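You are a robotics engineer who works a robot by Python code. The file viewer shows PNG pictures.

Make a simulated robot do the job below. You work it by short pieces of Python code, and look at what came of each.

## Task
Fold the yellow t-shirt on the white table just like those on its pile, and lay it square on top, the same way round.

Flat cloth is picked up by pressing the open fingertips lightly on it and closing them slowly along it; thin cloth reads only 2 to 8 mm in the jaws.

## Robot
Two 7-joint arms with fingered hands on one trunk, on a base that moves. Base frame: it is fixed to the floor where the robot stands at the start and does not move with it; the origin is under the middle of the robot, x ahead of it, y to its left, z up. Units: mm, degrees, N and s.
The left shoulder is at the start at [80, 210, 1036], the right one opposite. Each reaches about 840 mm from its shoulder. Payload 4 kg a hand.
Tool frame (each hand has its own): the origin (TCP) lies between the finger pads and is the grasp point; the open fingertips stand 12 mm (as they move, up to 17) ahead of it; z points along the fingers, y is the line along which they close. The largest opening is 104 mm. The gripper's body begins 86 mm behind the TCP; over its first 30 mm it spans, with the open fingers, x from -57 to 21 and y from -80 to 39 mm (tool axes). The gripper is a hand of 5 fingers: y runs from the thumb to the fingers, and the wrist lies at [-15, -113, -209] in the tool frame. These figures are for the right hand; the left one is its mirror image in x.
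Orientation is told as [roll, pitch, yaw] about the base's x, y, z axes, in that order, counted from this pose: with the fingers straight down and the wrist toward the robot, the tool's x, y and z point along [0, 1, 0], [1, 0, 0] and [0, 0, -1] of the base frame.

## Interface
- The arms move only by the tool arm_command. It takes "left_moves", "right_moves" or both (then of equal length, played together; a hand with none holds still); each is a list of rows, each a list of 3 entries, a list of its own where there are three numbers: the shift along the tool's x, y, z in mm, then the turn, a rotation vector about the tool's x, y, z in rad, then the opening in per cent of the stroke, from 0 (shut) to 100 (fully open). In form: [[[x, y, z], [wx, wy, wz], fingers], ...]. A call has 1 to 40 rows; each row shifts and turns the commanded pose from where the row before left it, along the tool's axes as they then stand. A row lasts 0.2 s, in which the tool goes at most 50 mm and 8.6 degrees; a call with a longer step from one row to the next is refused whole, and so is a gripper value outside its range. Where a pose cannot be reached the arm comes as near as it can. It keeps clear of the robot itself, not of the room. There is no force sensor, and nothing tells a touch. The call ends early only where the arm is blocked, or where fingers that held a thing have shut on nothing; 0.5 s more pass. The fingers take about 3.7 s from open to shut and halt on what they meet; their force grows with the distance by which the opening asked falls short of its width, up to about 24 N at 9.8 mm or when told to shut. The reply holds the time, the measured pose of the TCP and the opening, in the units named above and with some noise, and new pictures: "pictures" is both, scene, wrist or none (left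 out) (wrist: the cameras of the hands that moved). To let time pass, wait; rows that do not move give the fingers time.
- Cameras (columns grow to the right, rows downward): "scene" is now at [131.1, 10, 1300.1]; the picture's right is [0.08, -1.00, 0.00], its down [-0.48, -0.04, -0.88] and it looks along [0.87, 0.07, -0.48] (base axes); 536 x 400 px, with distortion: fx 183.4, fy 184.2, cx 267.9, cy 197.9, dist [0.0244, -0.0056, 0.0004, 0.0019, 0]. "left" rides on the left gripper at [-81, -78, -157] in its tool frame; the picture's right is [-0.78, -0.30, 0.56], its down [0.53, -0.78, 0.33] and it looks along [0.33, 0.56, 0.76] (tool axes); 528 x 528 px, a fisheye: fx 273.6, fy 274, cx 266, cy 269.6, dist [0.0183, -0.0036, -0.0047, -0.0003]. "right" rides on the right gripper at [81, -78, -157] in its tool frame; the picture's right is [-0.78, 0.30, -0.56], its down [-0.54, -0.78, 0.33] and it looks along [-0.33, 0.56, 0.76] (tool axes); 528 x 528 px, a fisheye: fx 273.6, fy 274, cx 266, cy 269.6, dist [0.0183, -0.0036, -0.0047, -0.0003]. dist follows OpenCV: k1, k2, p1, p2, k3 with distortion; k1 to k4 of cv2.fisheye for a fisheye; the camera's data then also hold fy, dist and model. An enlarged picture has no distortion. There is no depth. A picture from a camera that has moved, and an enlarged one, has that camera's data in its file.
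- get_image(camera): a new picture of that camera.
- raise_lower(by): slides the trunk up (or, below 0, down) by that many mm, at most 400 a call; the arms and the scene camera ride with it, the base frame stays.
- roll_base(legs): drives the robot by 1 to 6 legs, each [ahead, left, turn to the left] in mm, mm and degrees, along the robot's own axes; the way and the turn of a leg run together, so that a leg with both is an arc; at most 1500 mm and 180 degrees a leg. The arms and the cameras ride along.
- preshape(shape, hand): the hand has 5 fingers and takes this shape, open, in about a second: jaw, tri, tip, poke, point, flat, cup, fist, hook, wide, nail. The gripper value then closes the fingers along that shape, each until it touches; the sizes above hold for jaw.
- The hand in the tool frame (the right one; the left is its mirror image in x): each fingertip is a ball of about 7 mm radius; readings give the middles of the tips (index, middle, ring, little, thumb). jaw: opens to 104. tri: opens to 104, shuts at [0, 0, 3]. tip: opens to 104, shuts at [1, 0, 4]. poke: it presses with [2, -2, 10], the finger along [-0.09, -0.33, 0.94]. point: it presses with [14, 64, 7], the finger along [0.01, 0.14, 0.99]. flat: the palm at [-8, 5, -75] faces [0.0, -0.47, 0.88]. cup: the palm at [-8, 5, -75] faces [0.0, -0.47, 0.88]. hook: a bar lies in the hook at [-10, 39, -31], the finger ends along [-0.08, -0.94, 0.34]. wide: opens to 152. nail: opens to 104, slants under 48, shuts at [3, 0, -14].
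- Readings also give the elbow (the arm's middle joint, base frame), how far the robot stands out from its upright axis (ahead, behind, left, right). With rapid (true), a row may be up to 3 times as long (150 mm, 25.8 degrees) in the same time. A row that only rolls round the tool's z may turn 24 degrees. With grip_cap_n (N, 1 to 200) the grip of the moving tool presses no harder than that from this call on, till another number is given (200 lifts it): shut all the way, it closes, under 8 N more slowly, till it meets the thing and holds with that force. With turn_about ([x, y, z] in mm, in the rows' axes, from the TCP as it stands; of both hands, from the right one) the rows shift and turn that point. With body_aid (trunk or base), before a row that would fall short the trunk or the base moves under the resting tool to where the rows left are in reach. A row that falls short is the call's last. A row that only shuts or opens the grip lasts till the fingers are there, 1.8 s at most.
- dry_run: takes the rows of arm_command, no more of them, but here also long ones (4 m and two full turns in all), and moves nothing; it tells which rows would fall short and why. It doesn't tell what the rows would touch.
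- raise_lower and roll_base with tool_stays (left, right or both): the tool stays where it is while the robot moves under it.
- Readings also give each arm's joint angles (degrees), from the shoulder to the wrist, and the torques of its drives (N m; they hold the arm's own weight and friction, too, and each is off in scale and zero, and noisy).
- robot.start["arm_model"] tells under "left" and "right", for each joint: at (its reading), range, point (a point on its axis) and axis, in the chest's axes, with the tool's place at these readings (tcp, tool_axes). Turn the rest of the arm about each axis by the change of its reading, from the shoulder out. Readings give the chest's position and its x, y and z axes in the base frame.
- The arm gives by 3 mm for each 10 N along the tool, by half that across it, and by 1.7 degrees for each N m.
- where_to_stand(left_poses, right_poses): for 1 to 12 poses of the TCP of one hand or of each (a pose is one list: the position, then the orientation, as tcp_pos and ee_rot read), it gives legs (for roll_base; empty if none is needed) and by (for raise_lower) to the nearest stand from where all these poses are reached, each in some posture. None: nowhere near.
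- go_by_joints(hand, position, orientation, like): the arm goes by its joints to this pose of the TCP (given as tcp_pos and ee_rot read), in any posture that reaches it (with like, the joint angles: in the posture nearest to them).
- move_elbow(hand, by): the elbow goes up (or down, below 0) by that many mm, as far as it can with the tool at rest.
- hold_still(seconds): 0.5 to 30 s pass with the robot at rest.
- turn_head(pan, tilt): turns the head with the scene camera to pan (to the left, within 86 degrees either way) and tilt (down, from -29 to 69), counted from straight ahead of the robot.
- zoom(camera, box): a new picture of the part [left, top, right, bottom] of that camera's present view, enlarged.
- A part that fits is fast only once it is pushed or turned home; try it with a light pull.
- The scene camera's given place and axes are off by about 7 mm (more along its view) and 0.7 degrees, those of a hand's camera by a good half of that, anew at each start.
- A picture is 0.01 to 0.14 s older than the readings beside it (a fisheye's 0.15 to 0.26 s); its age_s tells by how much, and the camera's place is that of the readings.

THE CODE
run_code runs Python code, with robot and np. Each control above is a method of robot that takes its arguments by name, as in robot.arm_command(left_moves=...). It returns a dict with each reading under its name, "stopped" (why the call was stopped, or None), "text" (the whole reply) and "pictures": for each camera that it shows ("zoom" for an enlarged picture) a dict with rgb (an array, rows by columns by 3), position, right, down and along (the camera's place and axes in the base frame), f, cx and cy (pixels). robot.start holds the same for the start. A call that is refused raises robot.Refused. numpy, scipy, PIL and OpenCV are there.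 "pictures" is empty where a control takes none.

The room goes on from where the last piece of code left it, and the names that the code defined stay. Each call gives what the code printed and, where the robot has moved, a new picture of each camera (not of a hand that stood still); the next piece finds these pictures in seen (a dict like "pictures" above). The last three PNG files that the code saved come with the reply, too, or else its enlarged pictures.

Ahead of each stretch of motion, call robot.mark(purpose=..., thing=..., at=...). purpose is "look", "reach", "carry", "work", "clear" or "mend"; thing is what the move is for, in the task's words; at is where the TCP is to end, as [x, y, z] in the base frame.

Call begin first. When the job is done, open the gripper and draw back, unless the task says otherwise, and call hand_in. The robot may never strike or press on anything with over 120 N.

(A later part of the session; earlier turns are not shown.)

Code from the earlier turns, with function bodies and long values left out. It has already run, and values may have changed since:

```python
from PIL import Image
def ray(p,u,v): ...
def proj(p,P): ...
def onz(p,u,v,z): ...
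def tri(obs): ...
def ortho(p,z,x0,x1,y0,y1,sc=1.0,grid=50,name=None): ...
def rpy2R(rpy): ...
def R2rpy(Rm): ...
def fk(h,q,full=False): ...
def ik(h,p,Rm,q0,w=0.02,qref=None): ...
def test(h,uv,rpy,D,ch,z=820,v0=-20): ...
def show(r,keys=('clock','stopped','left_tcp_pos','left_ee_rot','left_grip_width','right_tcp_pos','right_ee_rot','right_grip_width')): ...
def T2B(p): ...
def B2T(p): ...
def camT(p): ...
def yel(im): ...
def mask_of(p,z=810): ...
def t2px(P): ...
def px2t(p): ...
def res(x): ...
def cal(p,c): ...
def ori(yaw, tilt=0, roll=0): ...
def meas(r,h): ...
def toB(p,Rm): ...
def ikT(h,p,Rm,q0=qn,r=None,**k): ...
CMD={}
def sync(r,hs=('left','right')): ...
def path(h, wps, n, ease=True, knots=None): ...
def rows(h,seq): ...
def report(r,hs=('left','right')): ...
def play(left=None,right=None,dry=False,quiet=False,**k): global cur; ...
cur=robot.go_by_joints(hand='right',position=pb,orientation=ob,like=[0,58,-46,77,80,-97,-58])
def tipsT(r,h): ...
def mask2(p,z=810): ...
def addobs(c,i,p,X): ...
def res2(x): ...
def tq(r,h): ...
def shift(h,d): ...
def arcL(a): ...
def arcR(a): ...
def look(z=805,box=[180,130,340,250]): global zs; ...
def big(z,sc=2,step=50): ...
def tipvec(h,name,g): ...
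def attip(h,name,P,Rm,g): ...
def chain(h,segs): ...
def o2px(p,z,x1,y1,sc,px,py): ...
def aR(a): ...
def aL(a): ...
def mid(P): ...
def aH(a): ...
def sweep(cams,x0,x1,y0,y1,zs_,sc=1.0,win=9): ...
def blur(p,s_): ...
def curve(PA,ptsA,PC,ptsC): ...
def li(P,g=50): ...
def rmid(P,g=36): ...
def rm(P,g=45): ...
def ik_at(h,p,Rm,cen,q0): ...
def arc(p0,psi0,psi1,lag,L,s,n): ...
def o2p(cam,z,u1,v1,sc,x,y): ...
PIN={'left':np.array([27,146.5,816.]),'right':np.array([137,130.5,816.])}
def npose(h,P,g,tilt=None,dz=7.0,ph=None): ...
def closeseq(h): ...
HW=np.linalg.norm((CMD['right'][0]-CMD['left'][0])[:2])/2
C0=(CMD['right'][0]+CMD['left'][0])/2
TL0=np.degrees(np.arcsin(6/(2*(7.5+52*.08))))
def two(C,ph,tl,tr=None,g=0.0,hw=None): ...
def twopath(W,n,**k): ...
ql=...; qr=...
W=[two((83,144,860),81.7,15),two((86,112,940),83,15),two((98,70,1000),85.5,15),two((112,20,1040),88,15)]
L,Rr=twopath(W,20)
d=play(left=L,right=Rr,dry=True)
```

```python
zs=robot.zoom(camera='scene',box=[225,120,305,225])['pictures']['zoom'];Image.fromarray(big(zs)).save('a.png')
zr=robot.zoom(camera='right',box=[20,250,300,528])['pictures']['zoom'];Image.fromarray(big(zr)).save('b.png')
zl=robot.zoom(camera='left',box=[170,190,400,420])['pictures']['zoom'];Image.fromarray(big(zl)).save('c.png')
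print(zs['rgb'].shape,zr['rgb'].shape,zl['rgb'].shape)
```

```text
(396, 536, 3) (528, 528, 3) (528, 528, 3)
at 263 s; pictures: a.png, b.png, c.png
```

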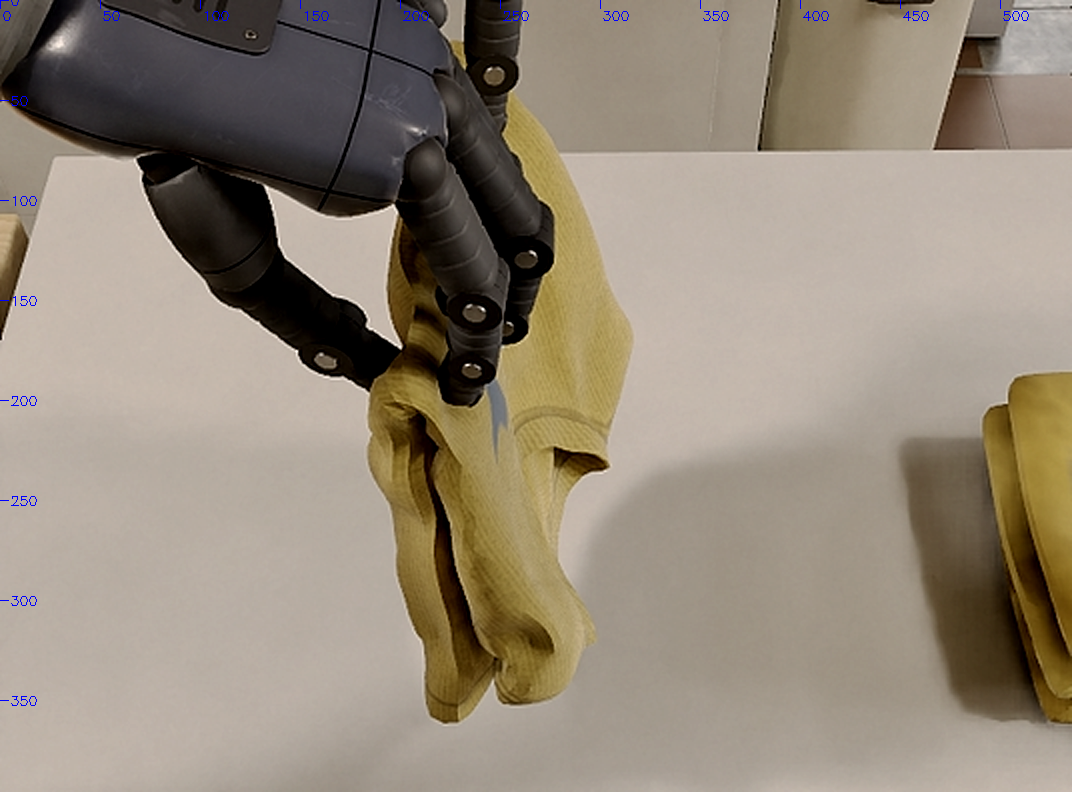

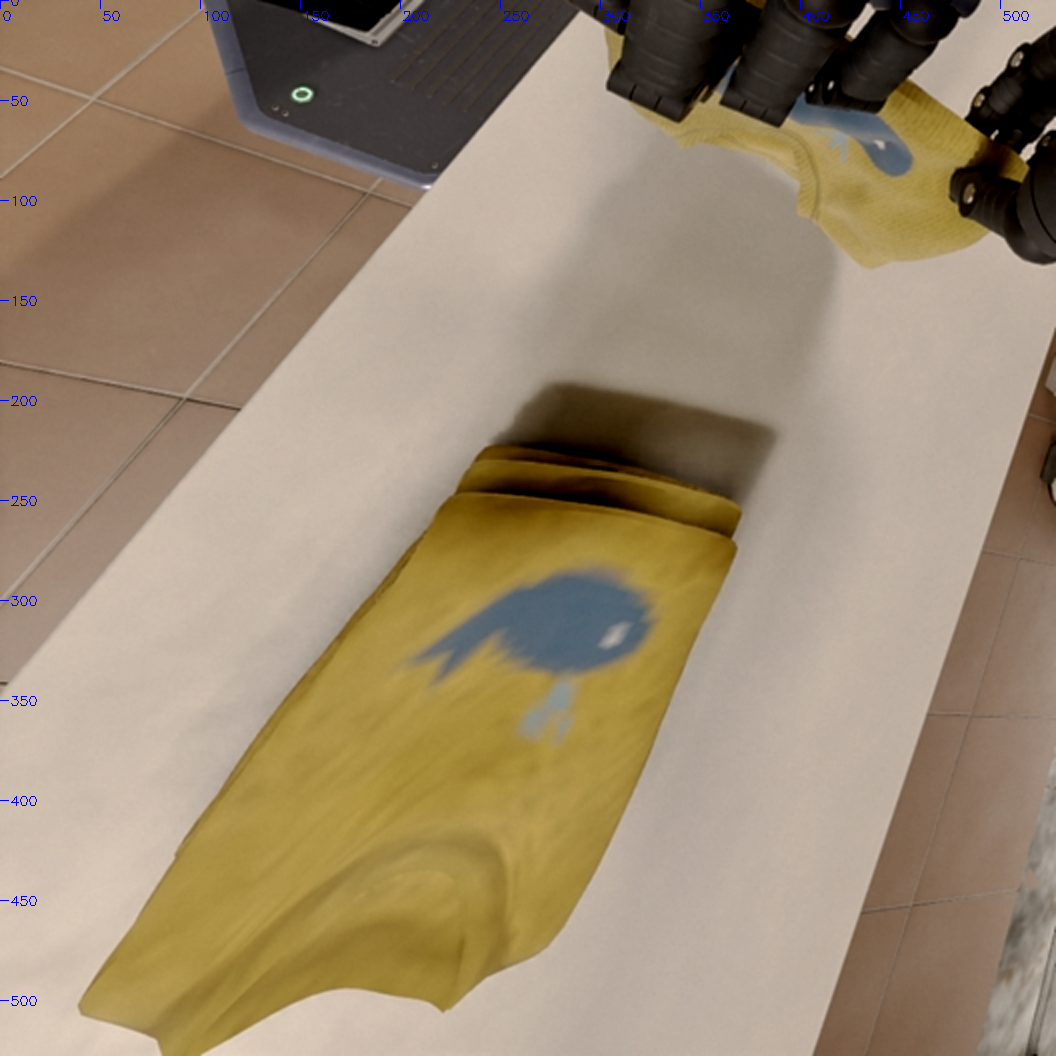

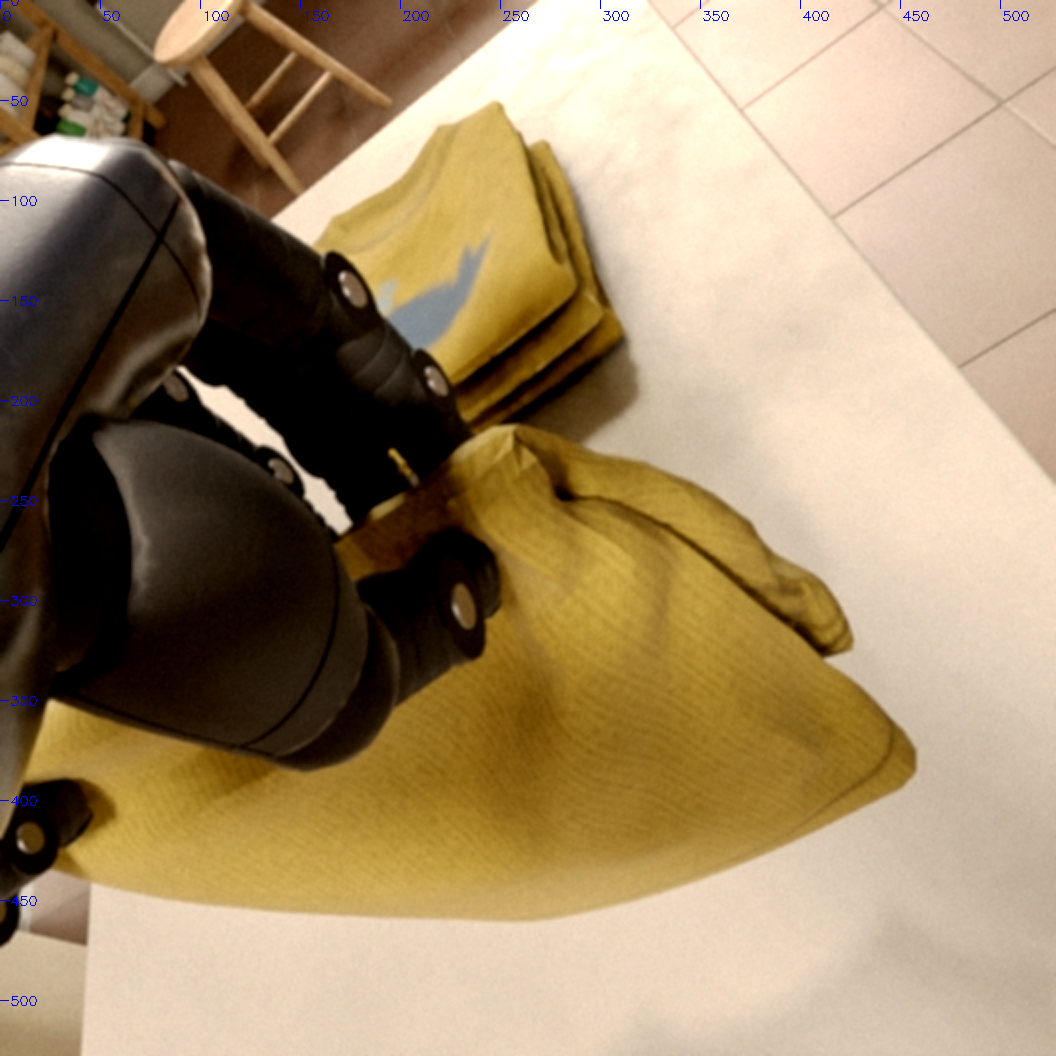

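```python
cs,cr,cl=cal(zs,'scene'),cal(zr,'right'),cal(zl,'left')
h2=lambda x,y:(x/2-0.25,y/2-0.25)
print('hemN',tri([(cs,*h2(445,722)),(cl,*h2(916,768))]))
print('shN',tri([(cs,*h2(510,703)),(cl,*h2(850,650))]))
print('neckF',tri([(cs,*h2(608,468)),(cr,*h2(802,216))]))
print('neckN',tri([(cs,*h2(596,640)),(cr,*h2(682,146))]))
print('shF',tri([(cs,*h2(633,335)),(cr,*h2(870,268))]))
zp=robot.zoom(camera='scene',box=[310,155,410,230])['pictures']['zoom'];Image.fromarray(big(zp)).save('a.png')
cp=cal(zp,'scene')
ortho(cp,852,20,270,-470,-190,3,25,'b.png');ortho(cr,852,20,270,-470,-190,3,25,'c.png')
```

```text
hemN (array([ 28.4,  26.7, 863.8]), [0.2, 0.2])
shN (array([ 25.3,   0.2, 885.3]), [0.0, 0.0])
neckF (array([145.9, -41.4, 876.5]), [1.4, 1.4])
neckN (array([ 60.2, -33.7, 873.9]), [0.3, 0.3])
shF (array([195.3, -51.8, 907. ]), [0.8, 0.8])
at 263 s; pictures: a.png, b.png, c.png
```

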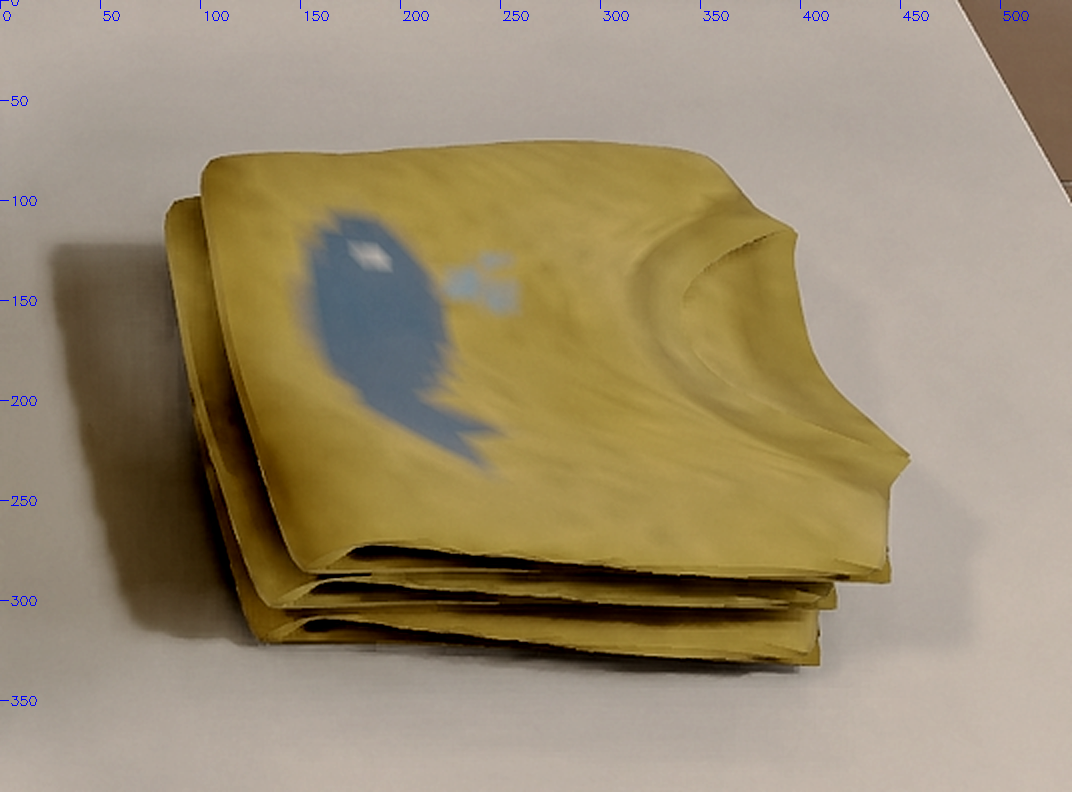

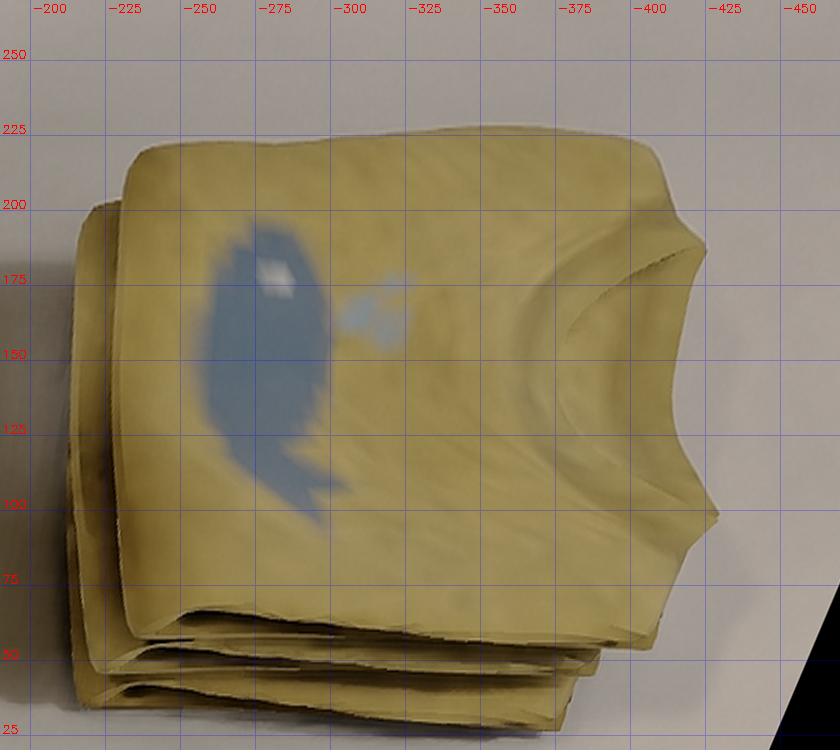

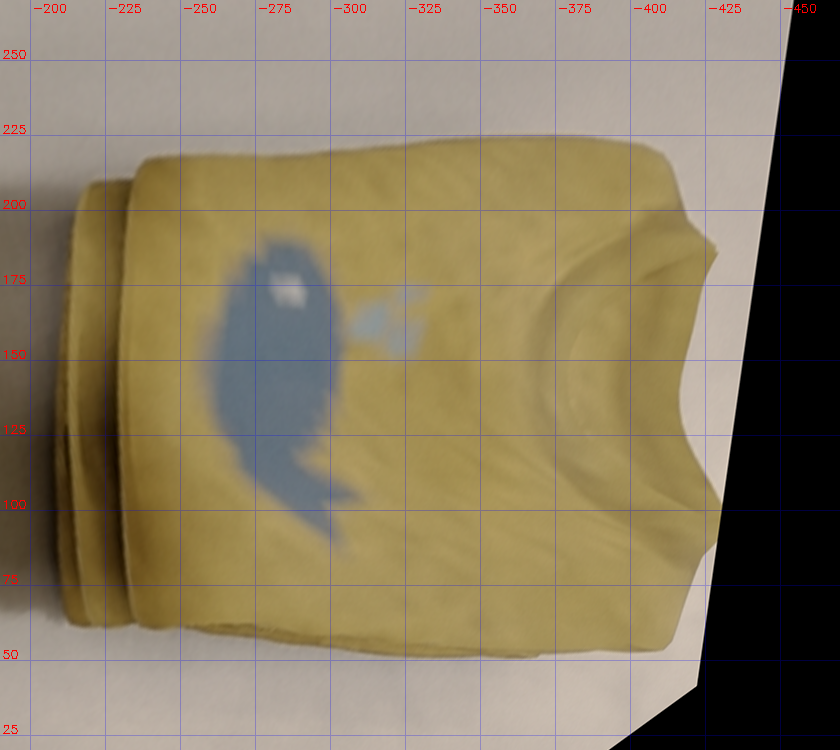

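```python
for k,(a,b) in {'eye':((276,277),(288,289)),'tail1':((352,489),(366,499)),'tail2':((322,524),(345,547)),'neckF':((706,249),(717,251)),'neckN':((718,515),(722,510)),'spout':((335,323),(345,330))}.items():
    f=lambda cam,x,y:proj(cam,np.array([[270-y/3,-190-x/3,852]])).reshape(2)
    print(k,tri([(cp,*f(cp,*a)),(cr,*f(cr,*b))]))
W=[two((126,-90,1058),89.5,16),two((142,-300,1064),90.5,18),two((146,-400,1060),90.5,20),two((146,-428,1046),90.5,20)]
L,Rr=twopath(W,26)
d=play(left=L,right=Rr,dry=True)
if 'every row is in reach' in d['text']:
    r=play(left=L,right=Rr)
    zs=robot.zoom(camera='scene',box=[300,110,440,240])['pictures']['zoom'];Image.fromarray(big(zs)).save('a.png')
```

```text
eye (array([ 171.3, -278.4,  860.7]), [0.9, 0.9])
tail1 (array([ 103. , -304.5,  859.2]), [1.2, 1.2])
tail2 (array([  87.2, -291.3,  866.3]), [1.8, 1.8])
neckF (array([ 184.9, -423.5,  855.6]), [0.9, 0.9])
neckN (array([  99.9, -431.4,  850.5]), [0.7, 0.7])
spout (array([ 158.6, -299.4,  857.6]), [0.9, 0.9])
left_moves max step 23.3 0.4
right_moves max step 23.1 0.4
every row is in reach
left fingertips at the last pose, as now bent (base frame): [[866.0, -251.0, 1048.0], [883.0, -249.0, 1049.0], [899.0, -241.0, 1049.0], [913.0, -234.0, 1062.0], [867.0, -230.0, 1043.0]]
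right fingertips at the last pose, as now bent (base frame): [[973.0, -207.0, 1039.0], [990.0, -203.0, 1039.0], [1007.0, -201.0, 1043.0], [1020.0, -193.0, 1055.0], [984.0, -224.0, 1048.0]]
t 269.3 stopped None
left T [  90.2 -428.6 1047.6] dev [-0.2 -0.1  1.6] rot dev [-0.   0.2  0. ] w 14.7
right T [ 204.5 -430.8 1045.9] dev [ 2.9 -3.3 -0.1] rot dev [0.1 0.6 0.2] w 8.2
at 270 s; pictures: scene, right, left, a.png
```

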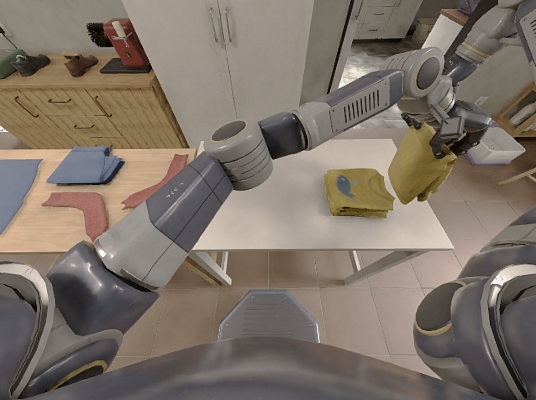

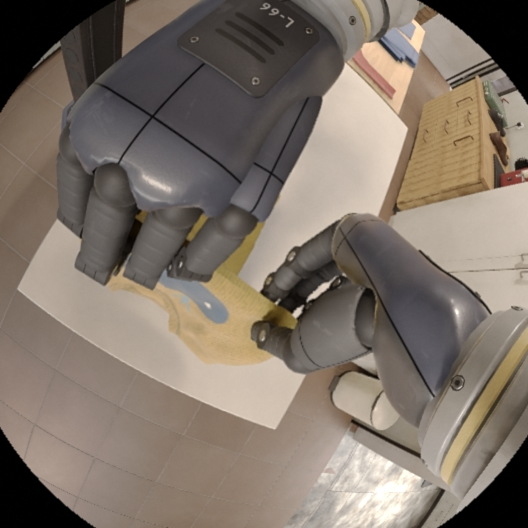

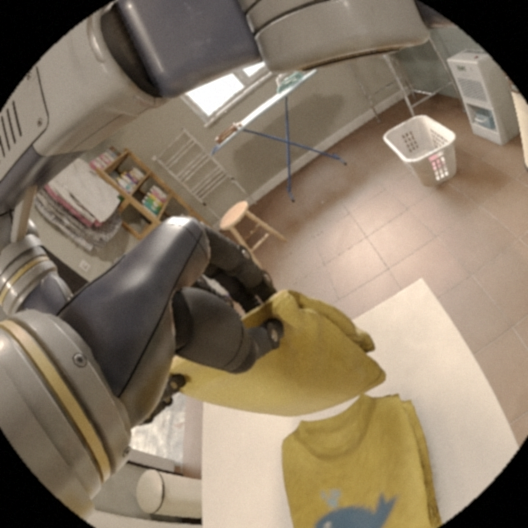

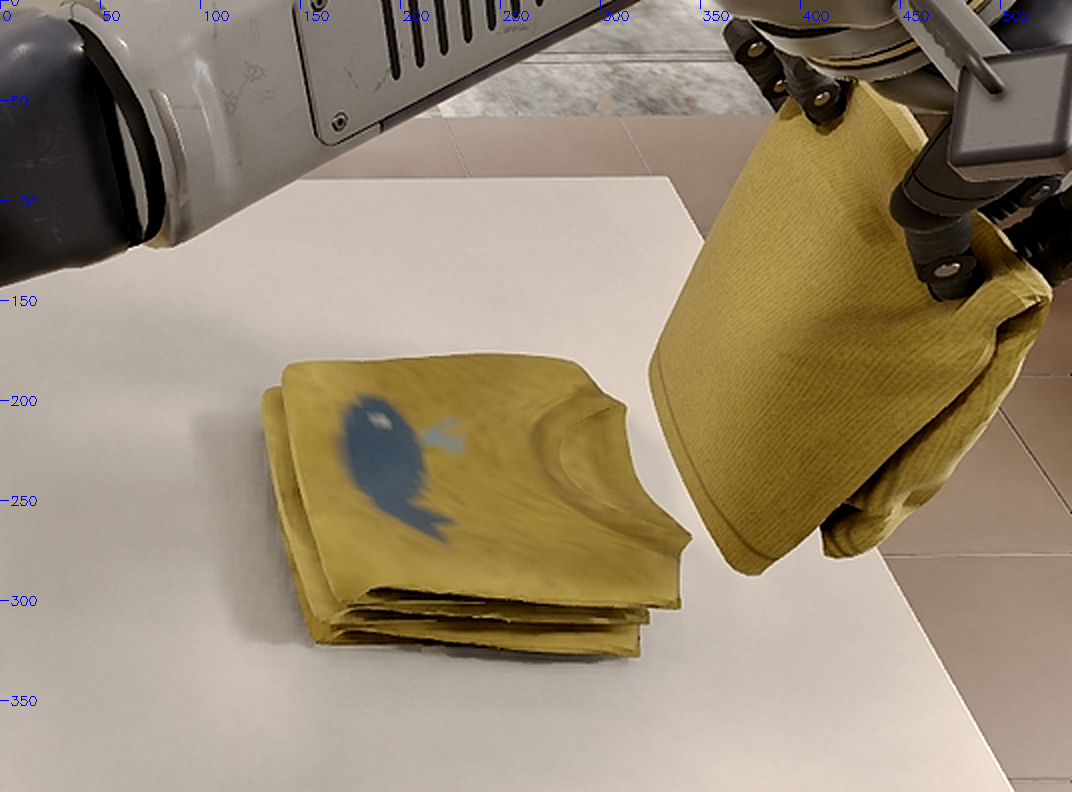

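```python
zl=robot.zoom(camera='left',box=[220,290,460,528])['pictures']['zoom'];Image.fromarray(big(zl)).save('a.png')
zs=robot.zoom(camera='scene',box=[360,130,470,225])['pictures']['zoom'];Image.fromarray(big(zs)).save('b.png')
```

```text
at 271 s; pictures: a.png, b.png
```

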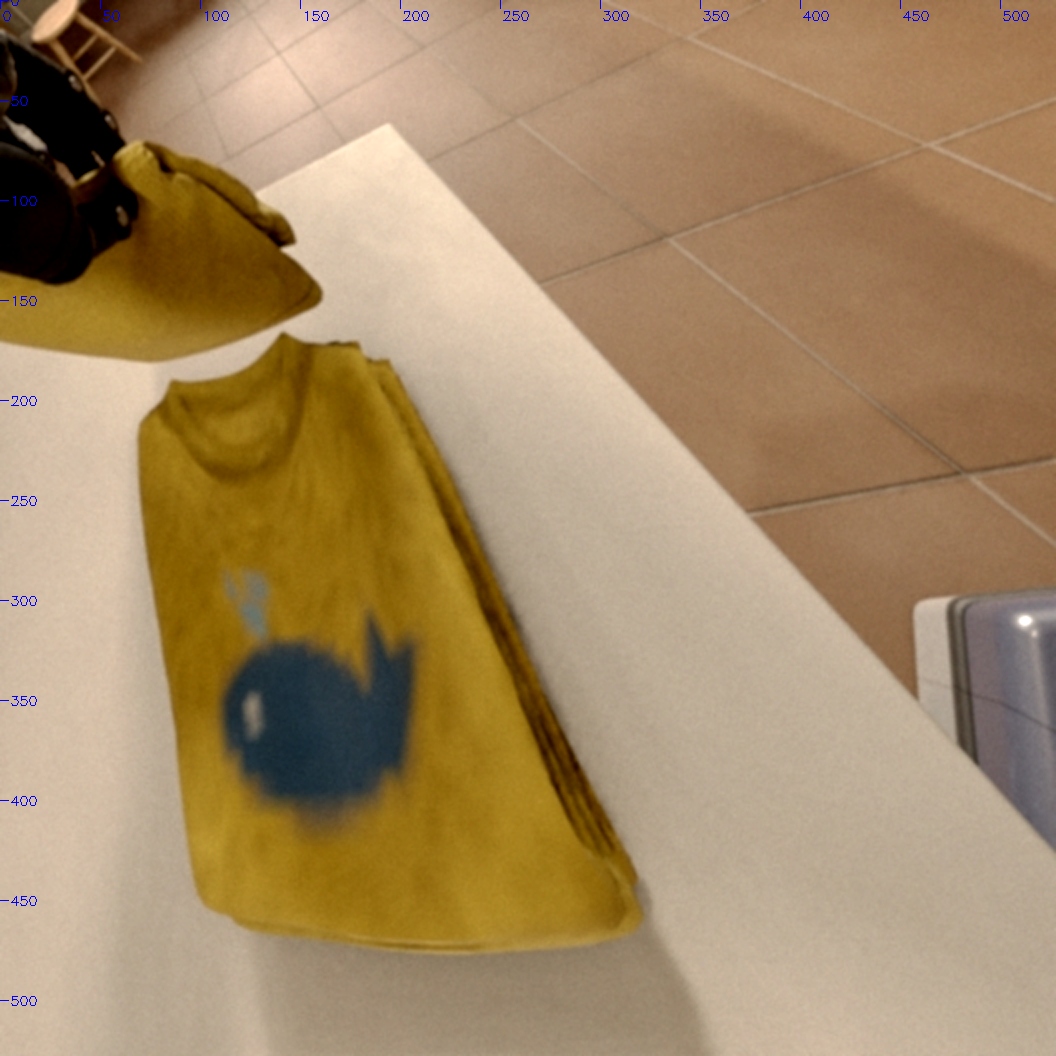

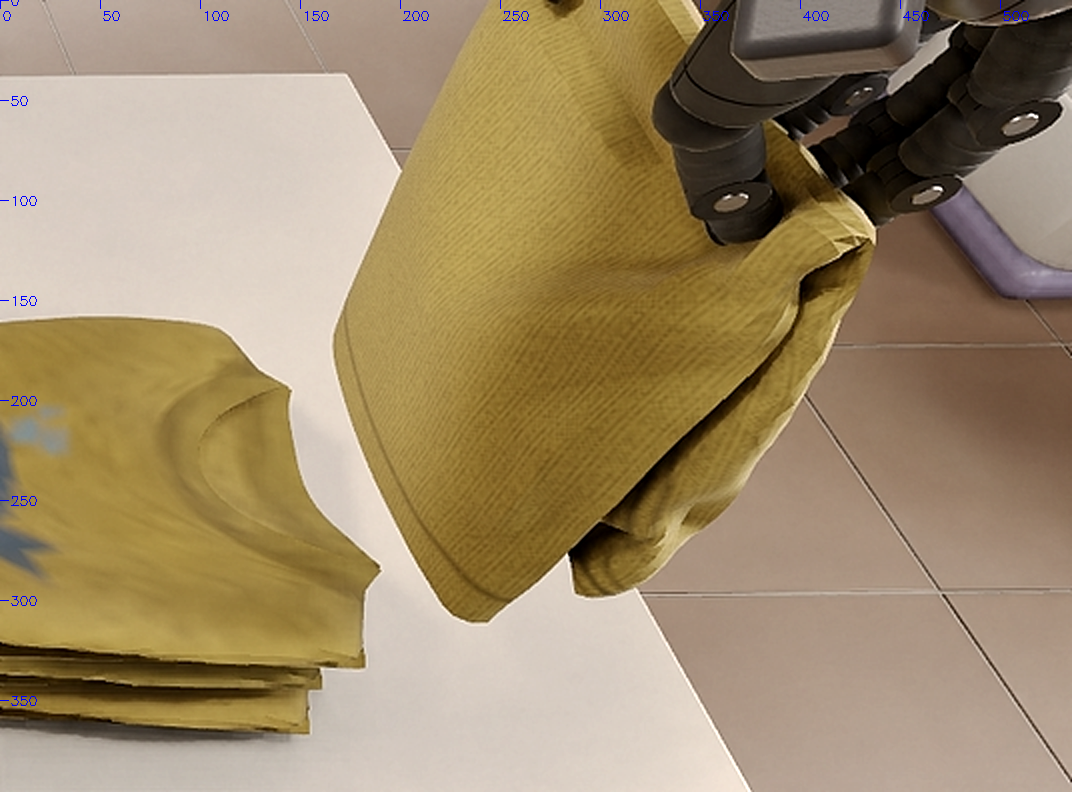

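```python
cs,cl=cal(zs,'scene'),cal(zl,'left')
print('hemN',tri([(cs,*h2(488,621)),(cl,*h2(322,295))]))
print('hemN2',tri([(cs,*h2(452,617)),(cl,*h2(315,308))]))
print('shN',tri([(cs,*h2(578,595)),(cl,*h2(295,243))]))
print('hem bulge',tri([(cs,*h2(334,350)),(cl,*h2(155,361))]))
print('pile neckN',tri([(cs,*h2(380,570)),(cl,*h2(283,333))]))
print('pile neckF',tri([(cs,*h2(291,389)),(cl,*h2(172,381))]))
print('pile hemN',tri([(cs,*h2(365,666)),(cl,*h2(358,343))]))
for z in (865,875,885): print(z,onz(cs,*h2(334,350),z).round(),onz(cs,*h2(385,500),z).round())
```

```text
hemN (array([  55.6, -430.3,  884.3]), [2.8, 2.8])
hemN2 (array([  65.4, -430.4,  870.6]), [2.4, 2.4])
shN (array([  56.5, -457.4,  897. ]), [0.3, 0.3])
hem bulge (array([ 187.7, -433.5,  873.6]), [1.4, 1.4])
pile neckN (array([  97.2, -429.8,  851. ]), [0.1, 0.1])
pile neckF (array([ 188. , -426.9,  850.7]), [0.3, 0.3])
pile hemN (array([  56.6, -410.6,  847.9]), [0.2, 0.2])
865 [ 197. -440.  865.] [ 120. -433.  865.]
875 [ 188. -432.  875.] [ 113. -424.  875.]
885 [ 179. -423.  885.] [ 106. -416.  885.]
at 271 s; pictures: none, as the robot has not moved
```

```python
W=[two((146,-414,1029),90.5,20),two((146,-394,1014),90.5,20),two((145,-356,986),90.5,21)]
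L,Rr=twopath(W,12)
d=play(left=L,right=Rr,dry=True)
if 'every row is in reach' in d['text']:
    r=play(left=L,right=Rr)
    zs=robot.zoom(camera='scene',box=[320,135,440,230])['pictures']['zoom'];Image.fromarray(big(zs)).save('a.png')
    zl=robot.zoom(camera='left',box=[230,270,430,470])['pictures']['zoom'];Image.fromarray(big(zl)).save('b.png')
    zr=robot.zoom(camera='right',box=[40,230,300,470])['pictures']['zoom'];Image.fromarray(big(zr)).save('c.png')
```

```text
left_moves max step 10.4 0.2
right_moves max step 10.4 0.2
every row is in reach
left fingertips at the last pose, as now bent (base frame): [[849.0, -181.0, 988.0], [866.0, -179.0, 989.0], [882.0, -171.0, 990.0], [895.0, -164.0, 1002.0], [850.0, -160.0, 983.0]]
right fingertips at the last pose, as now bent (base frame): [[956.0, -137.0, 979.0], [972.0, -133.0, 979.0], [989.0, -132.0, 984.0], [1002.0, -122.0, 996.0], [966.0, -154.0, 989.0]]
t 274.4 stopped None
left T [  88.7 -356.6  987.4] dev [-0.7 -0.1  1.4] rot dev [0.1 0.2 0. ] w 14.7
right T [ 202.4 -356.7  986.3] dev [ 1.8 -1.2  0.3] rot dev [0.1 0.2 0.1] w 8.2
at 275 s; pictures: scene, right, left, a.png, b.png, c.png
```

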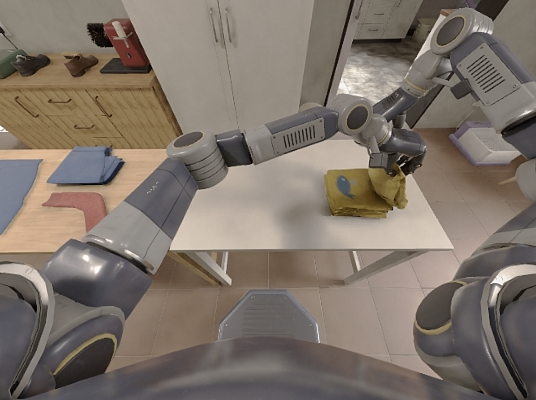

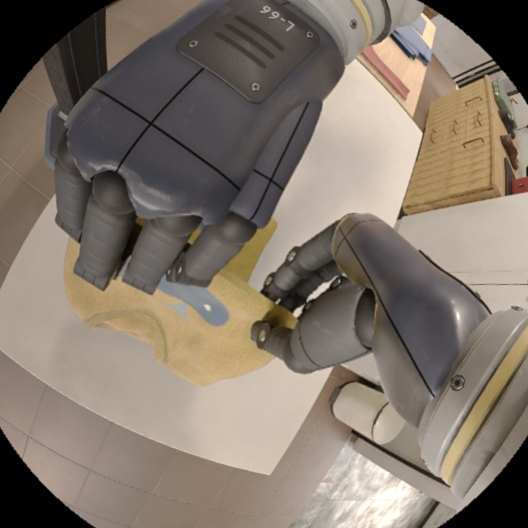

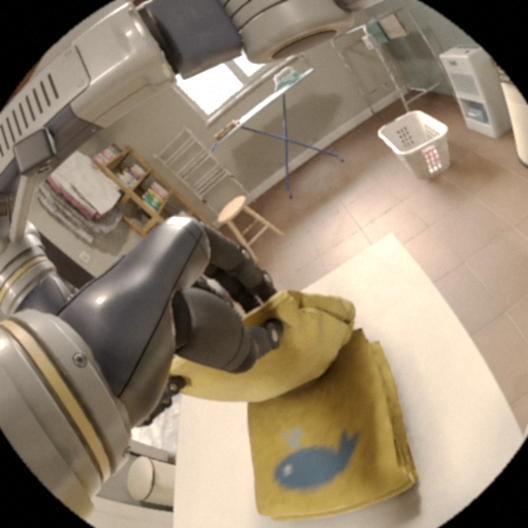

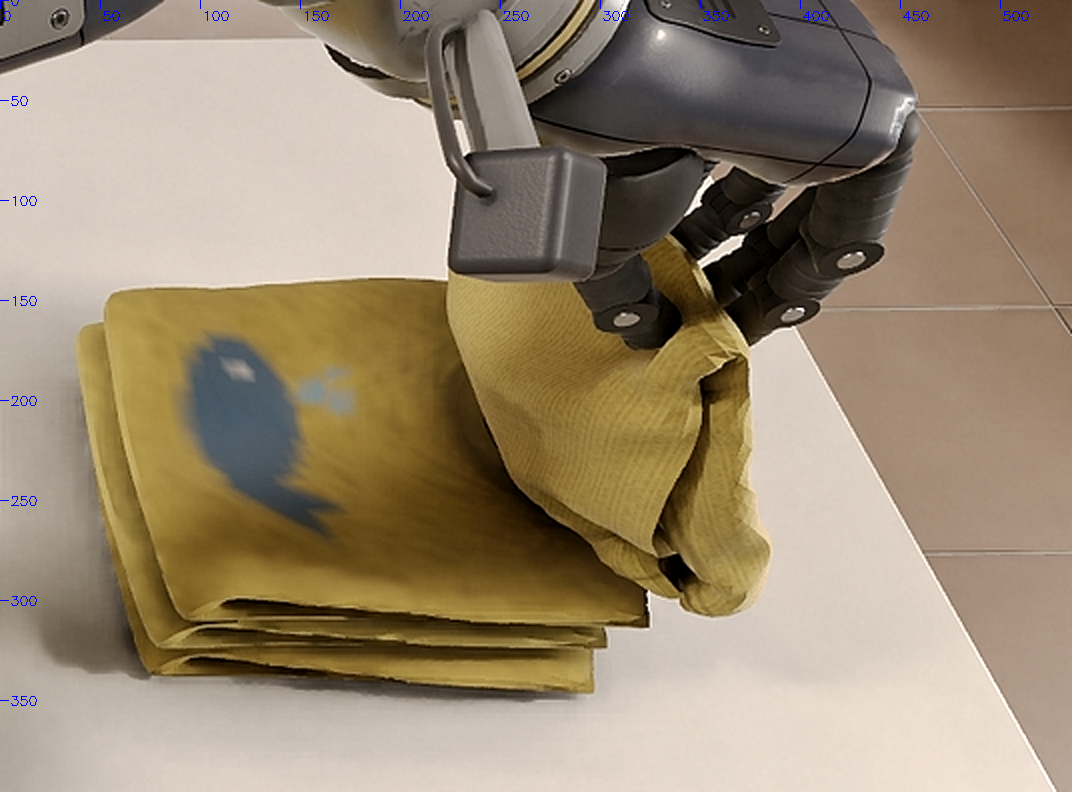

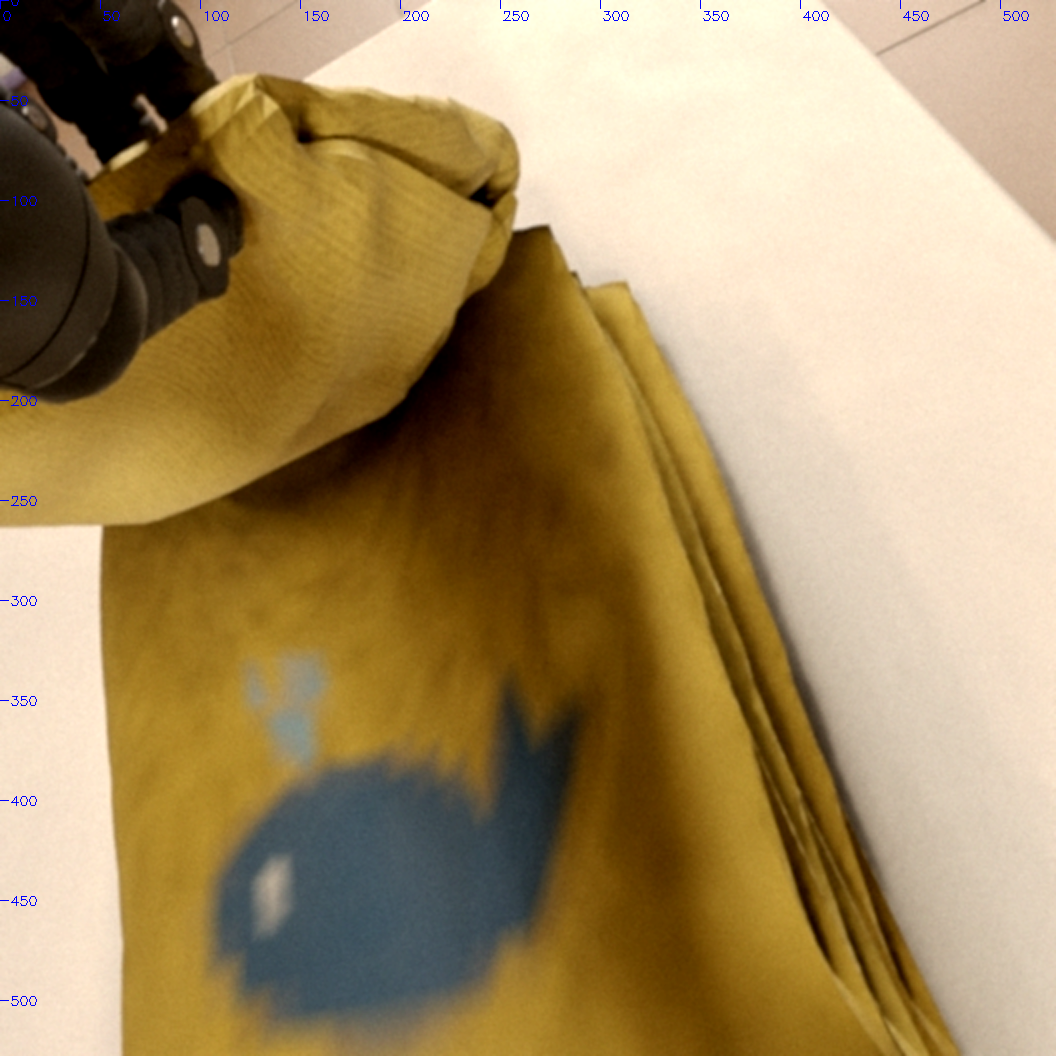

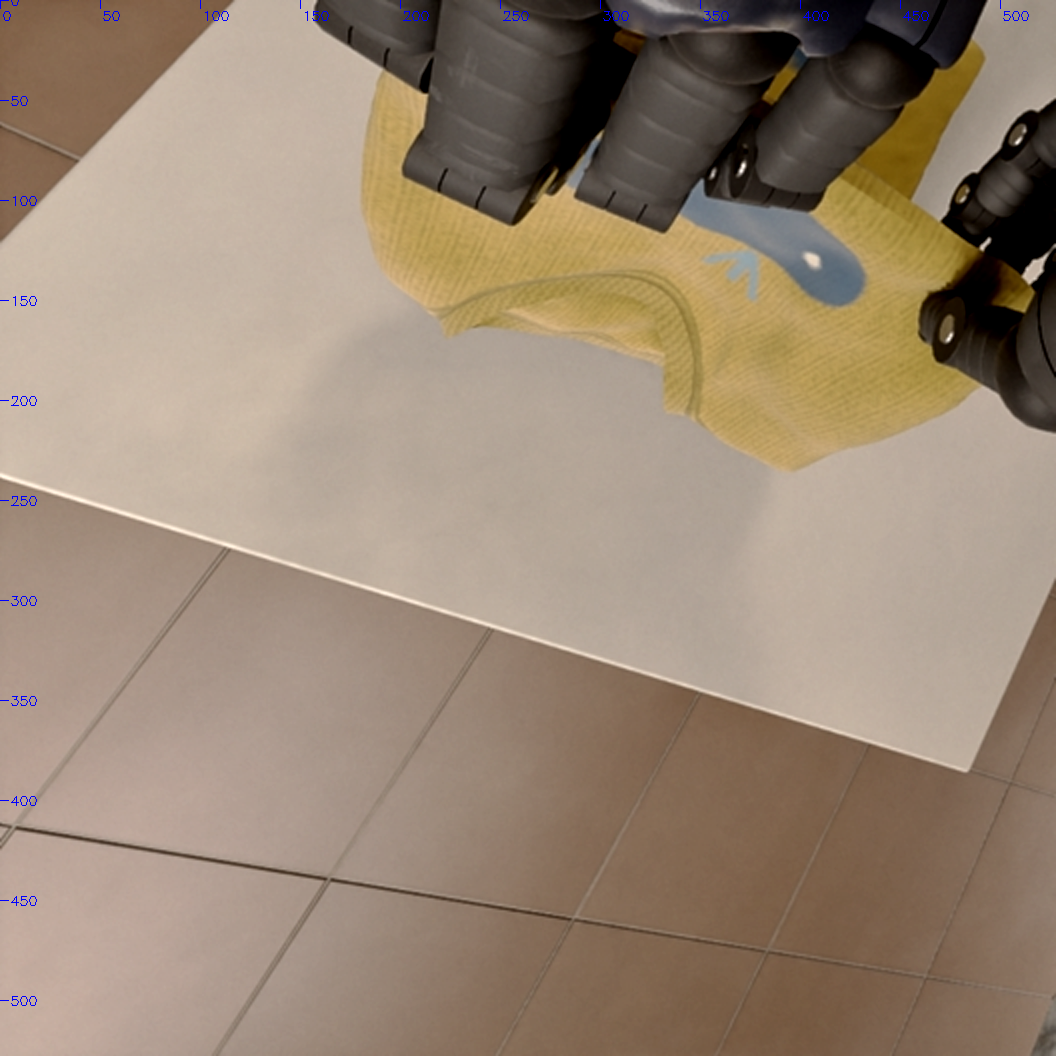

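```python
W=[two((144,-314,956),90.5,22),two((143,-278,923),90.3,23),two((142,-252,893),90,23)]
L,Rr=twopath(W,14)
d=play(left=L,right=Rr,dry=True)
if 'every row is in reach' in d['text']:
    r=play(left=L,right=Rr)
    zs=robot.zoom(camera='scene',box=[305,145,415,230])['pictures']['zoom'];Image.fromarray(big(zs)).save('a.png')
    zl=robot.zoom(camera='left',box=[180,170,400,420])['pictures']['zoom'];Image.fromarray(big(zl)).save('b.png')
    pr=cal(robot.get_image(camera='right')['pictures']['right'],'right');ortho(pr,870,20,270,-470,-190,3,25,'c.png')
```

```text
left_moves max step 13.3 0.3
right_moves max step 13.2 0.3
every row is in reach
left fingertips at the last pose, as now bent (base frame): [[823.0, -80.0, 896.0], [840.0, -78.0, 897.0], [856.0, -70.0, 897.0], [869.0, -62.0, 909.0], [824.0, -59.0, 890.0]]
right fingertips at the last pose, as now bent (base frame): [[929.0, -37.0, 886.0], [945.0, -33.0, 886.0], [963.0, -32.0, 891.0], [976.0, -22.0, 903.0], [939.0, -53.0, 896.0]]
t 277.9 stopped None
left T [  85.3 -251.6  894.2] dev [-1.1  0.4  1.2] rot dev [ 0.1 -0.2  0.2] w 14.7
right T [ 198.5 -252.3  893.5] dev [ 0.9 -0.3  0.5] rot dev [0.1 0.4 0.1] w 8.2
at 279 s; pictures: scene, right, left, a.png, b.png, c.png
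```

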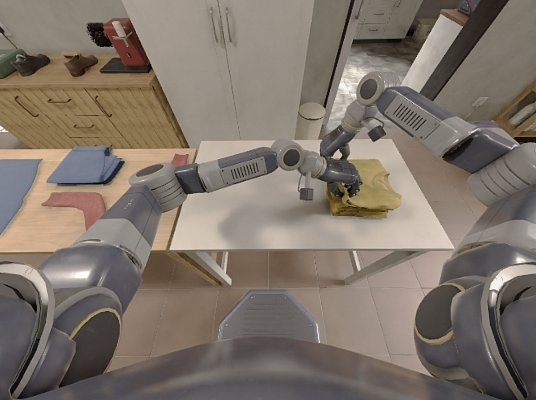

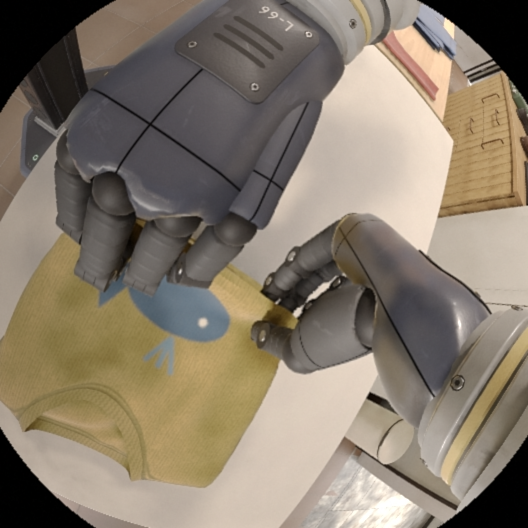

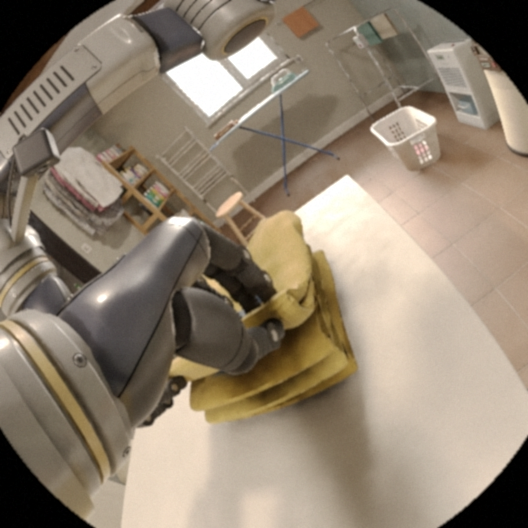

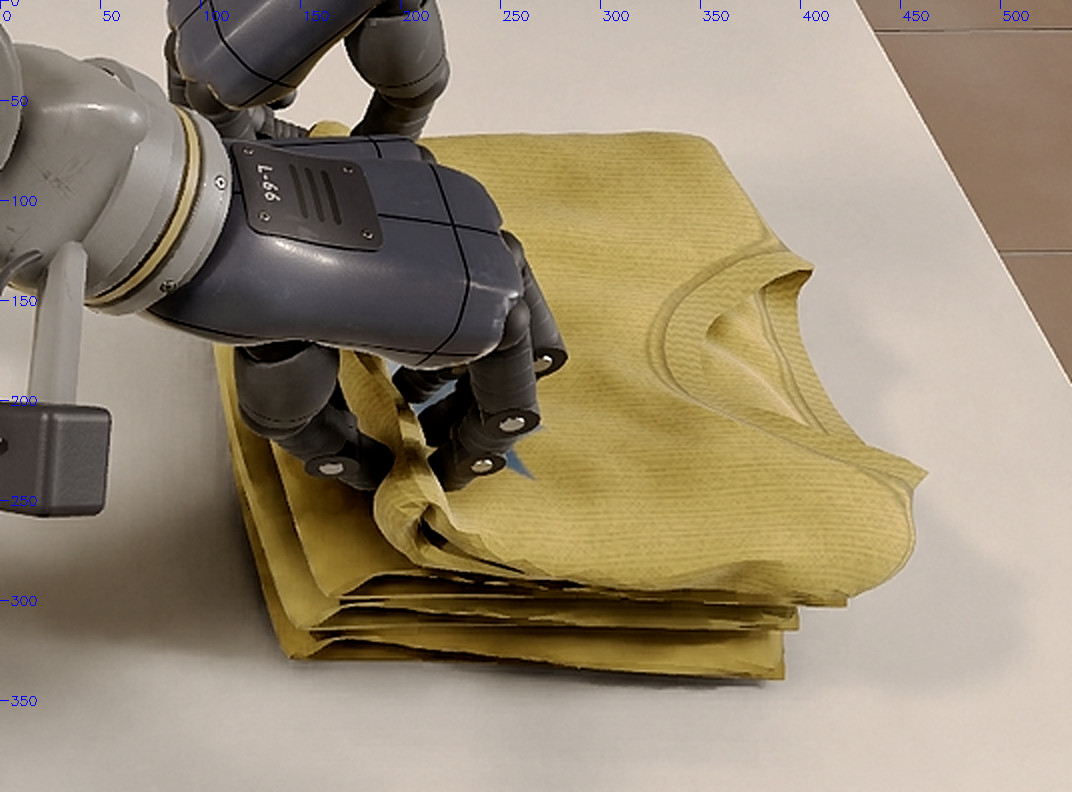

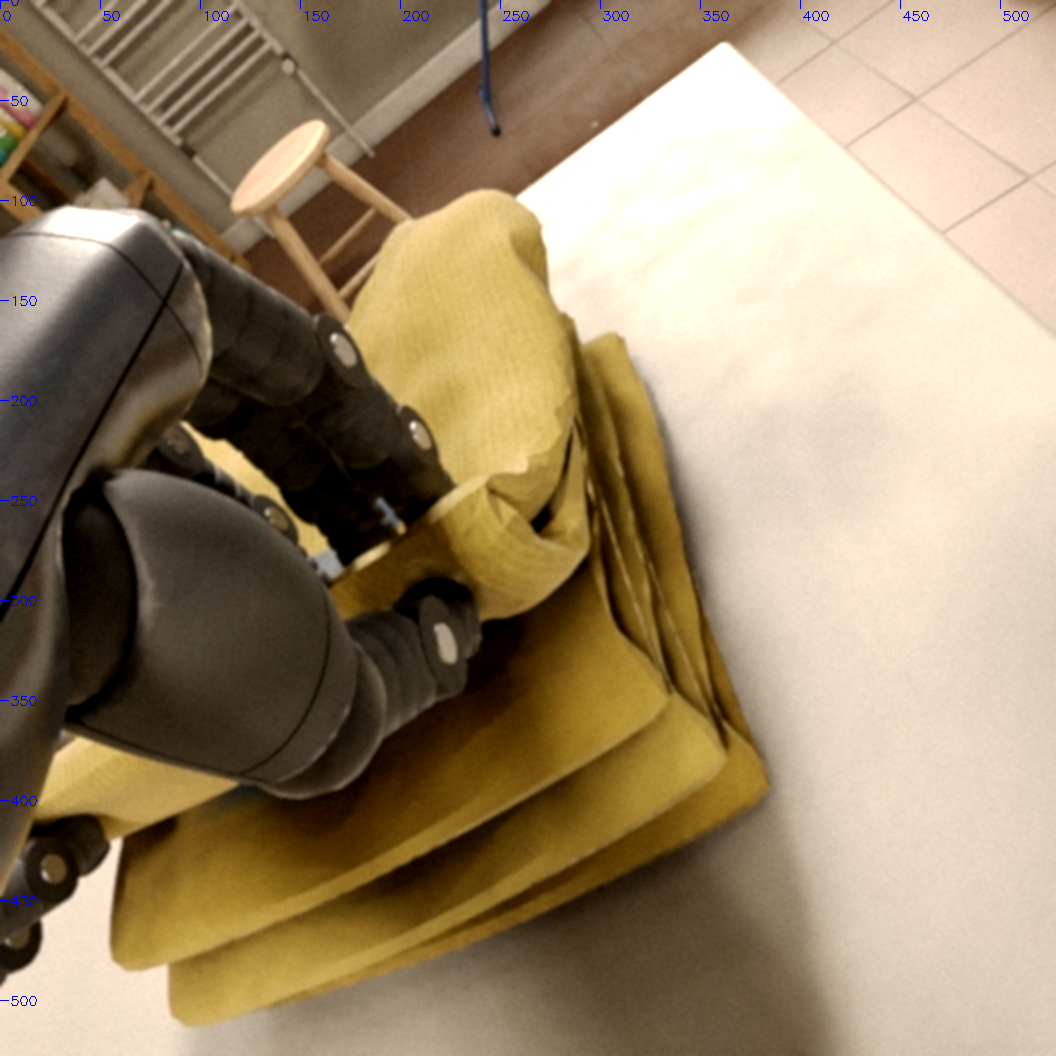

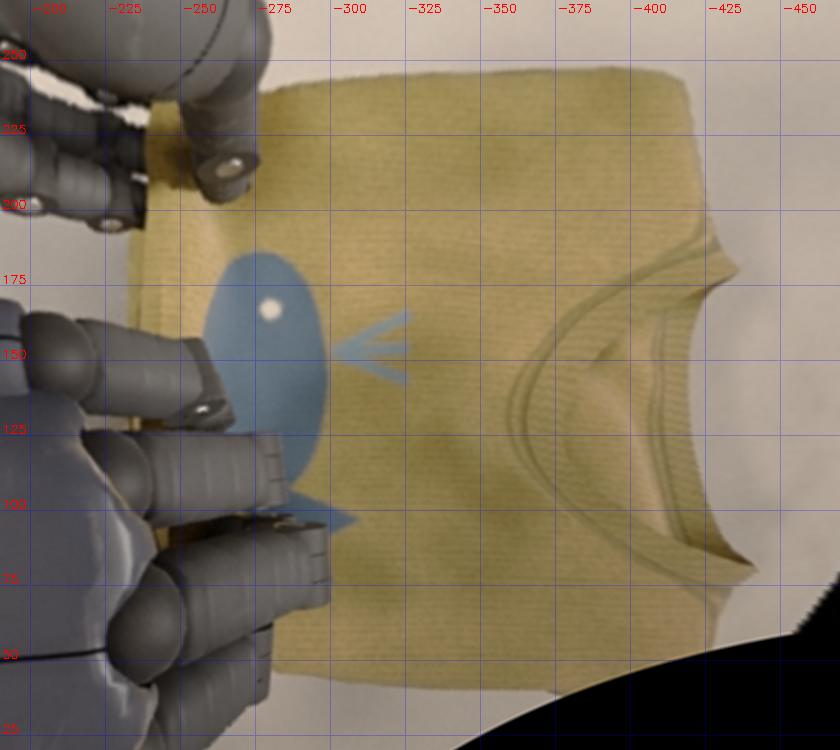

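```python
cs=cal(zs,'scene')
f=lambda x,y:proj(pr,np.array([[270-y/3,-190-x/3,870]])).reshape(2)
for k,(a,b) in {'neckF':((812,270),(739,271)),'neckN':((929,472),(758,571)),'shF':((712,143),(684,80)),'collar':((650,345),(508,425)),'backneck':((812,375),(690,410))}.items():
    print(k,tri([(cs,*h2(*a)),(pr,*f(*b))]))
print('pile hemN',onz(cs,*h2(847,604),848))
for px in ((915,540),(900,572),(860,594),(700,590),(560,580),(420,567)):
    print(px,[onz(cs,*h2(*px),z).round() for z in (860,870,880)])
ortho(cs,870,20,270,-470,-190,3,25,'a.png')
zr=robot.zoom(camera='right',box=[0,280,260,510])['pictures']['zoom'];Image.fromarray(big(zr)).save('b.png')
```

```text
neckF (array([ 176. , -425.5,  880.8]), [1.1, 1.1])
neckN (array([  83.3, -425.5,  888.3]), [0.5, 0.5])
shF (array([ 232.4, -404.4,  886.9]), [0.3, 0.3])
collar (array([ 127.2, -344. ,  899.3]), [1.3, 1.3])
backneck (array([ 132.9, -413.4,  875.7]), [1.6, 1.6])
pile hemN [  56.66657779 -410.90530116  848.        ]
(915, 540) [array([  74., -434.,  860.]), array([  68., -425.,  870.]), array([  62., -417.,  880.])]
(900, 572) [array([  62., -424.,  860.]), array([  56., -416.,  870.]), array([  50., -407.,  880.])]
(860, 594) [array([  54., -407.,  860.]), array([  48., -399.,  870.]), array([  42., -392.,  880.])]
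(700, 590) [array([  55., -355.,  860.]), array([  50., -348.,  870.]), array([  44., -342.,  880.])]
(560, 580) [array([  59., -310.,  860.]), array([  53., -304.,  870.]), array([  48., -298.,  880.])]
(420, 567) [array([  64., -265.,  860.]), array([  59., -260.,  870.]), array([  53., -255.,  880.])]
at 283 s; pictures: a.png, b.png
```

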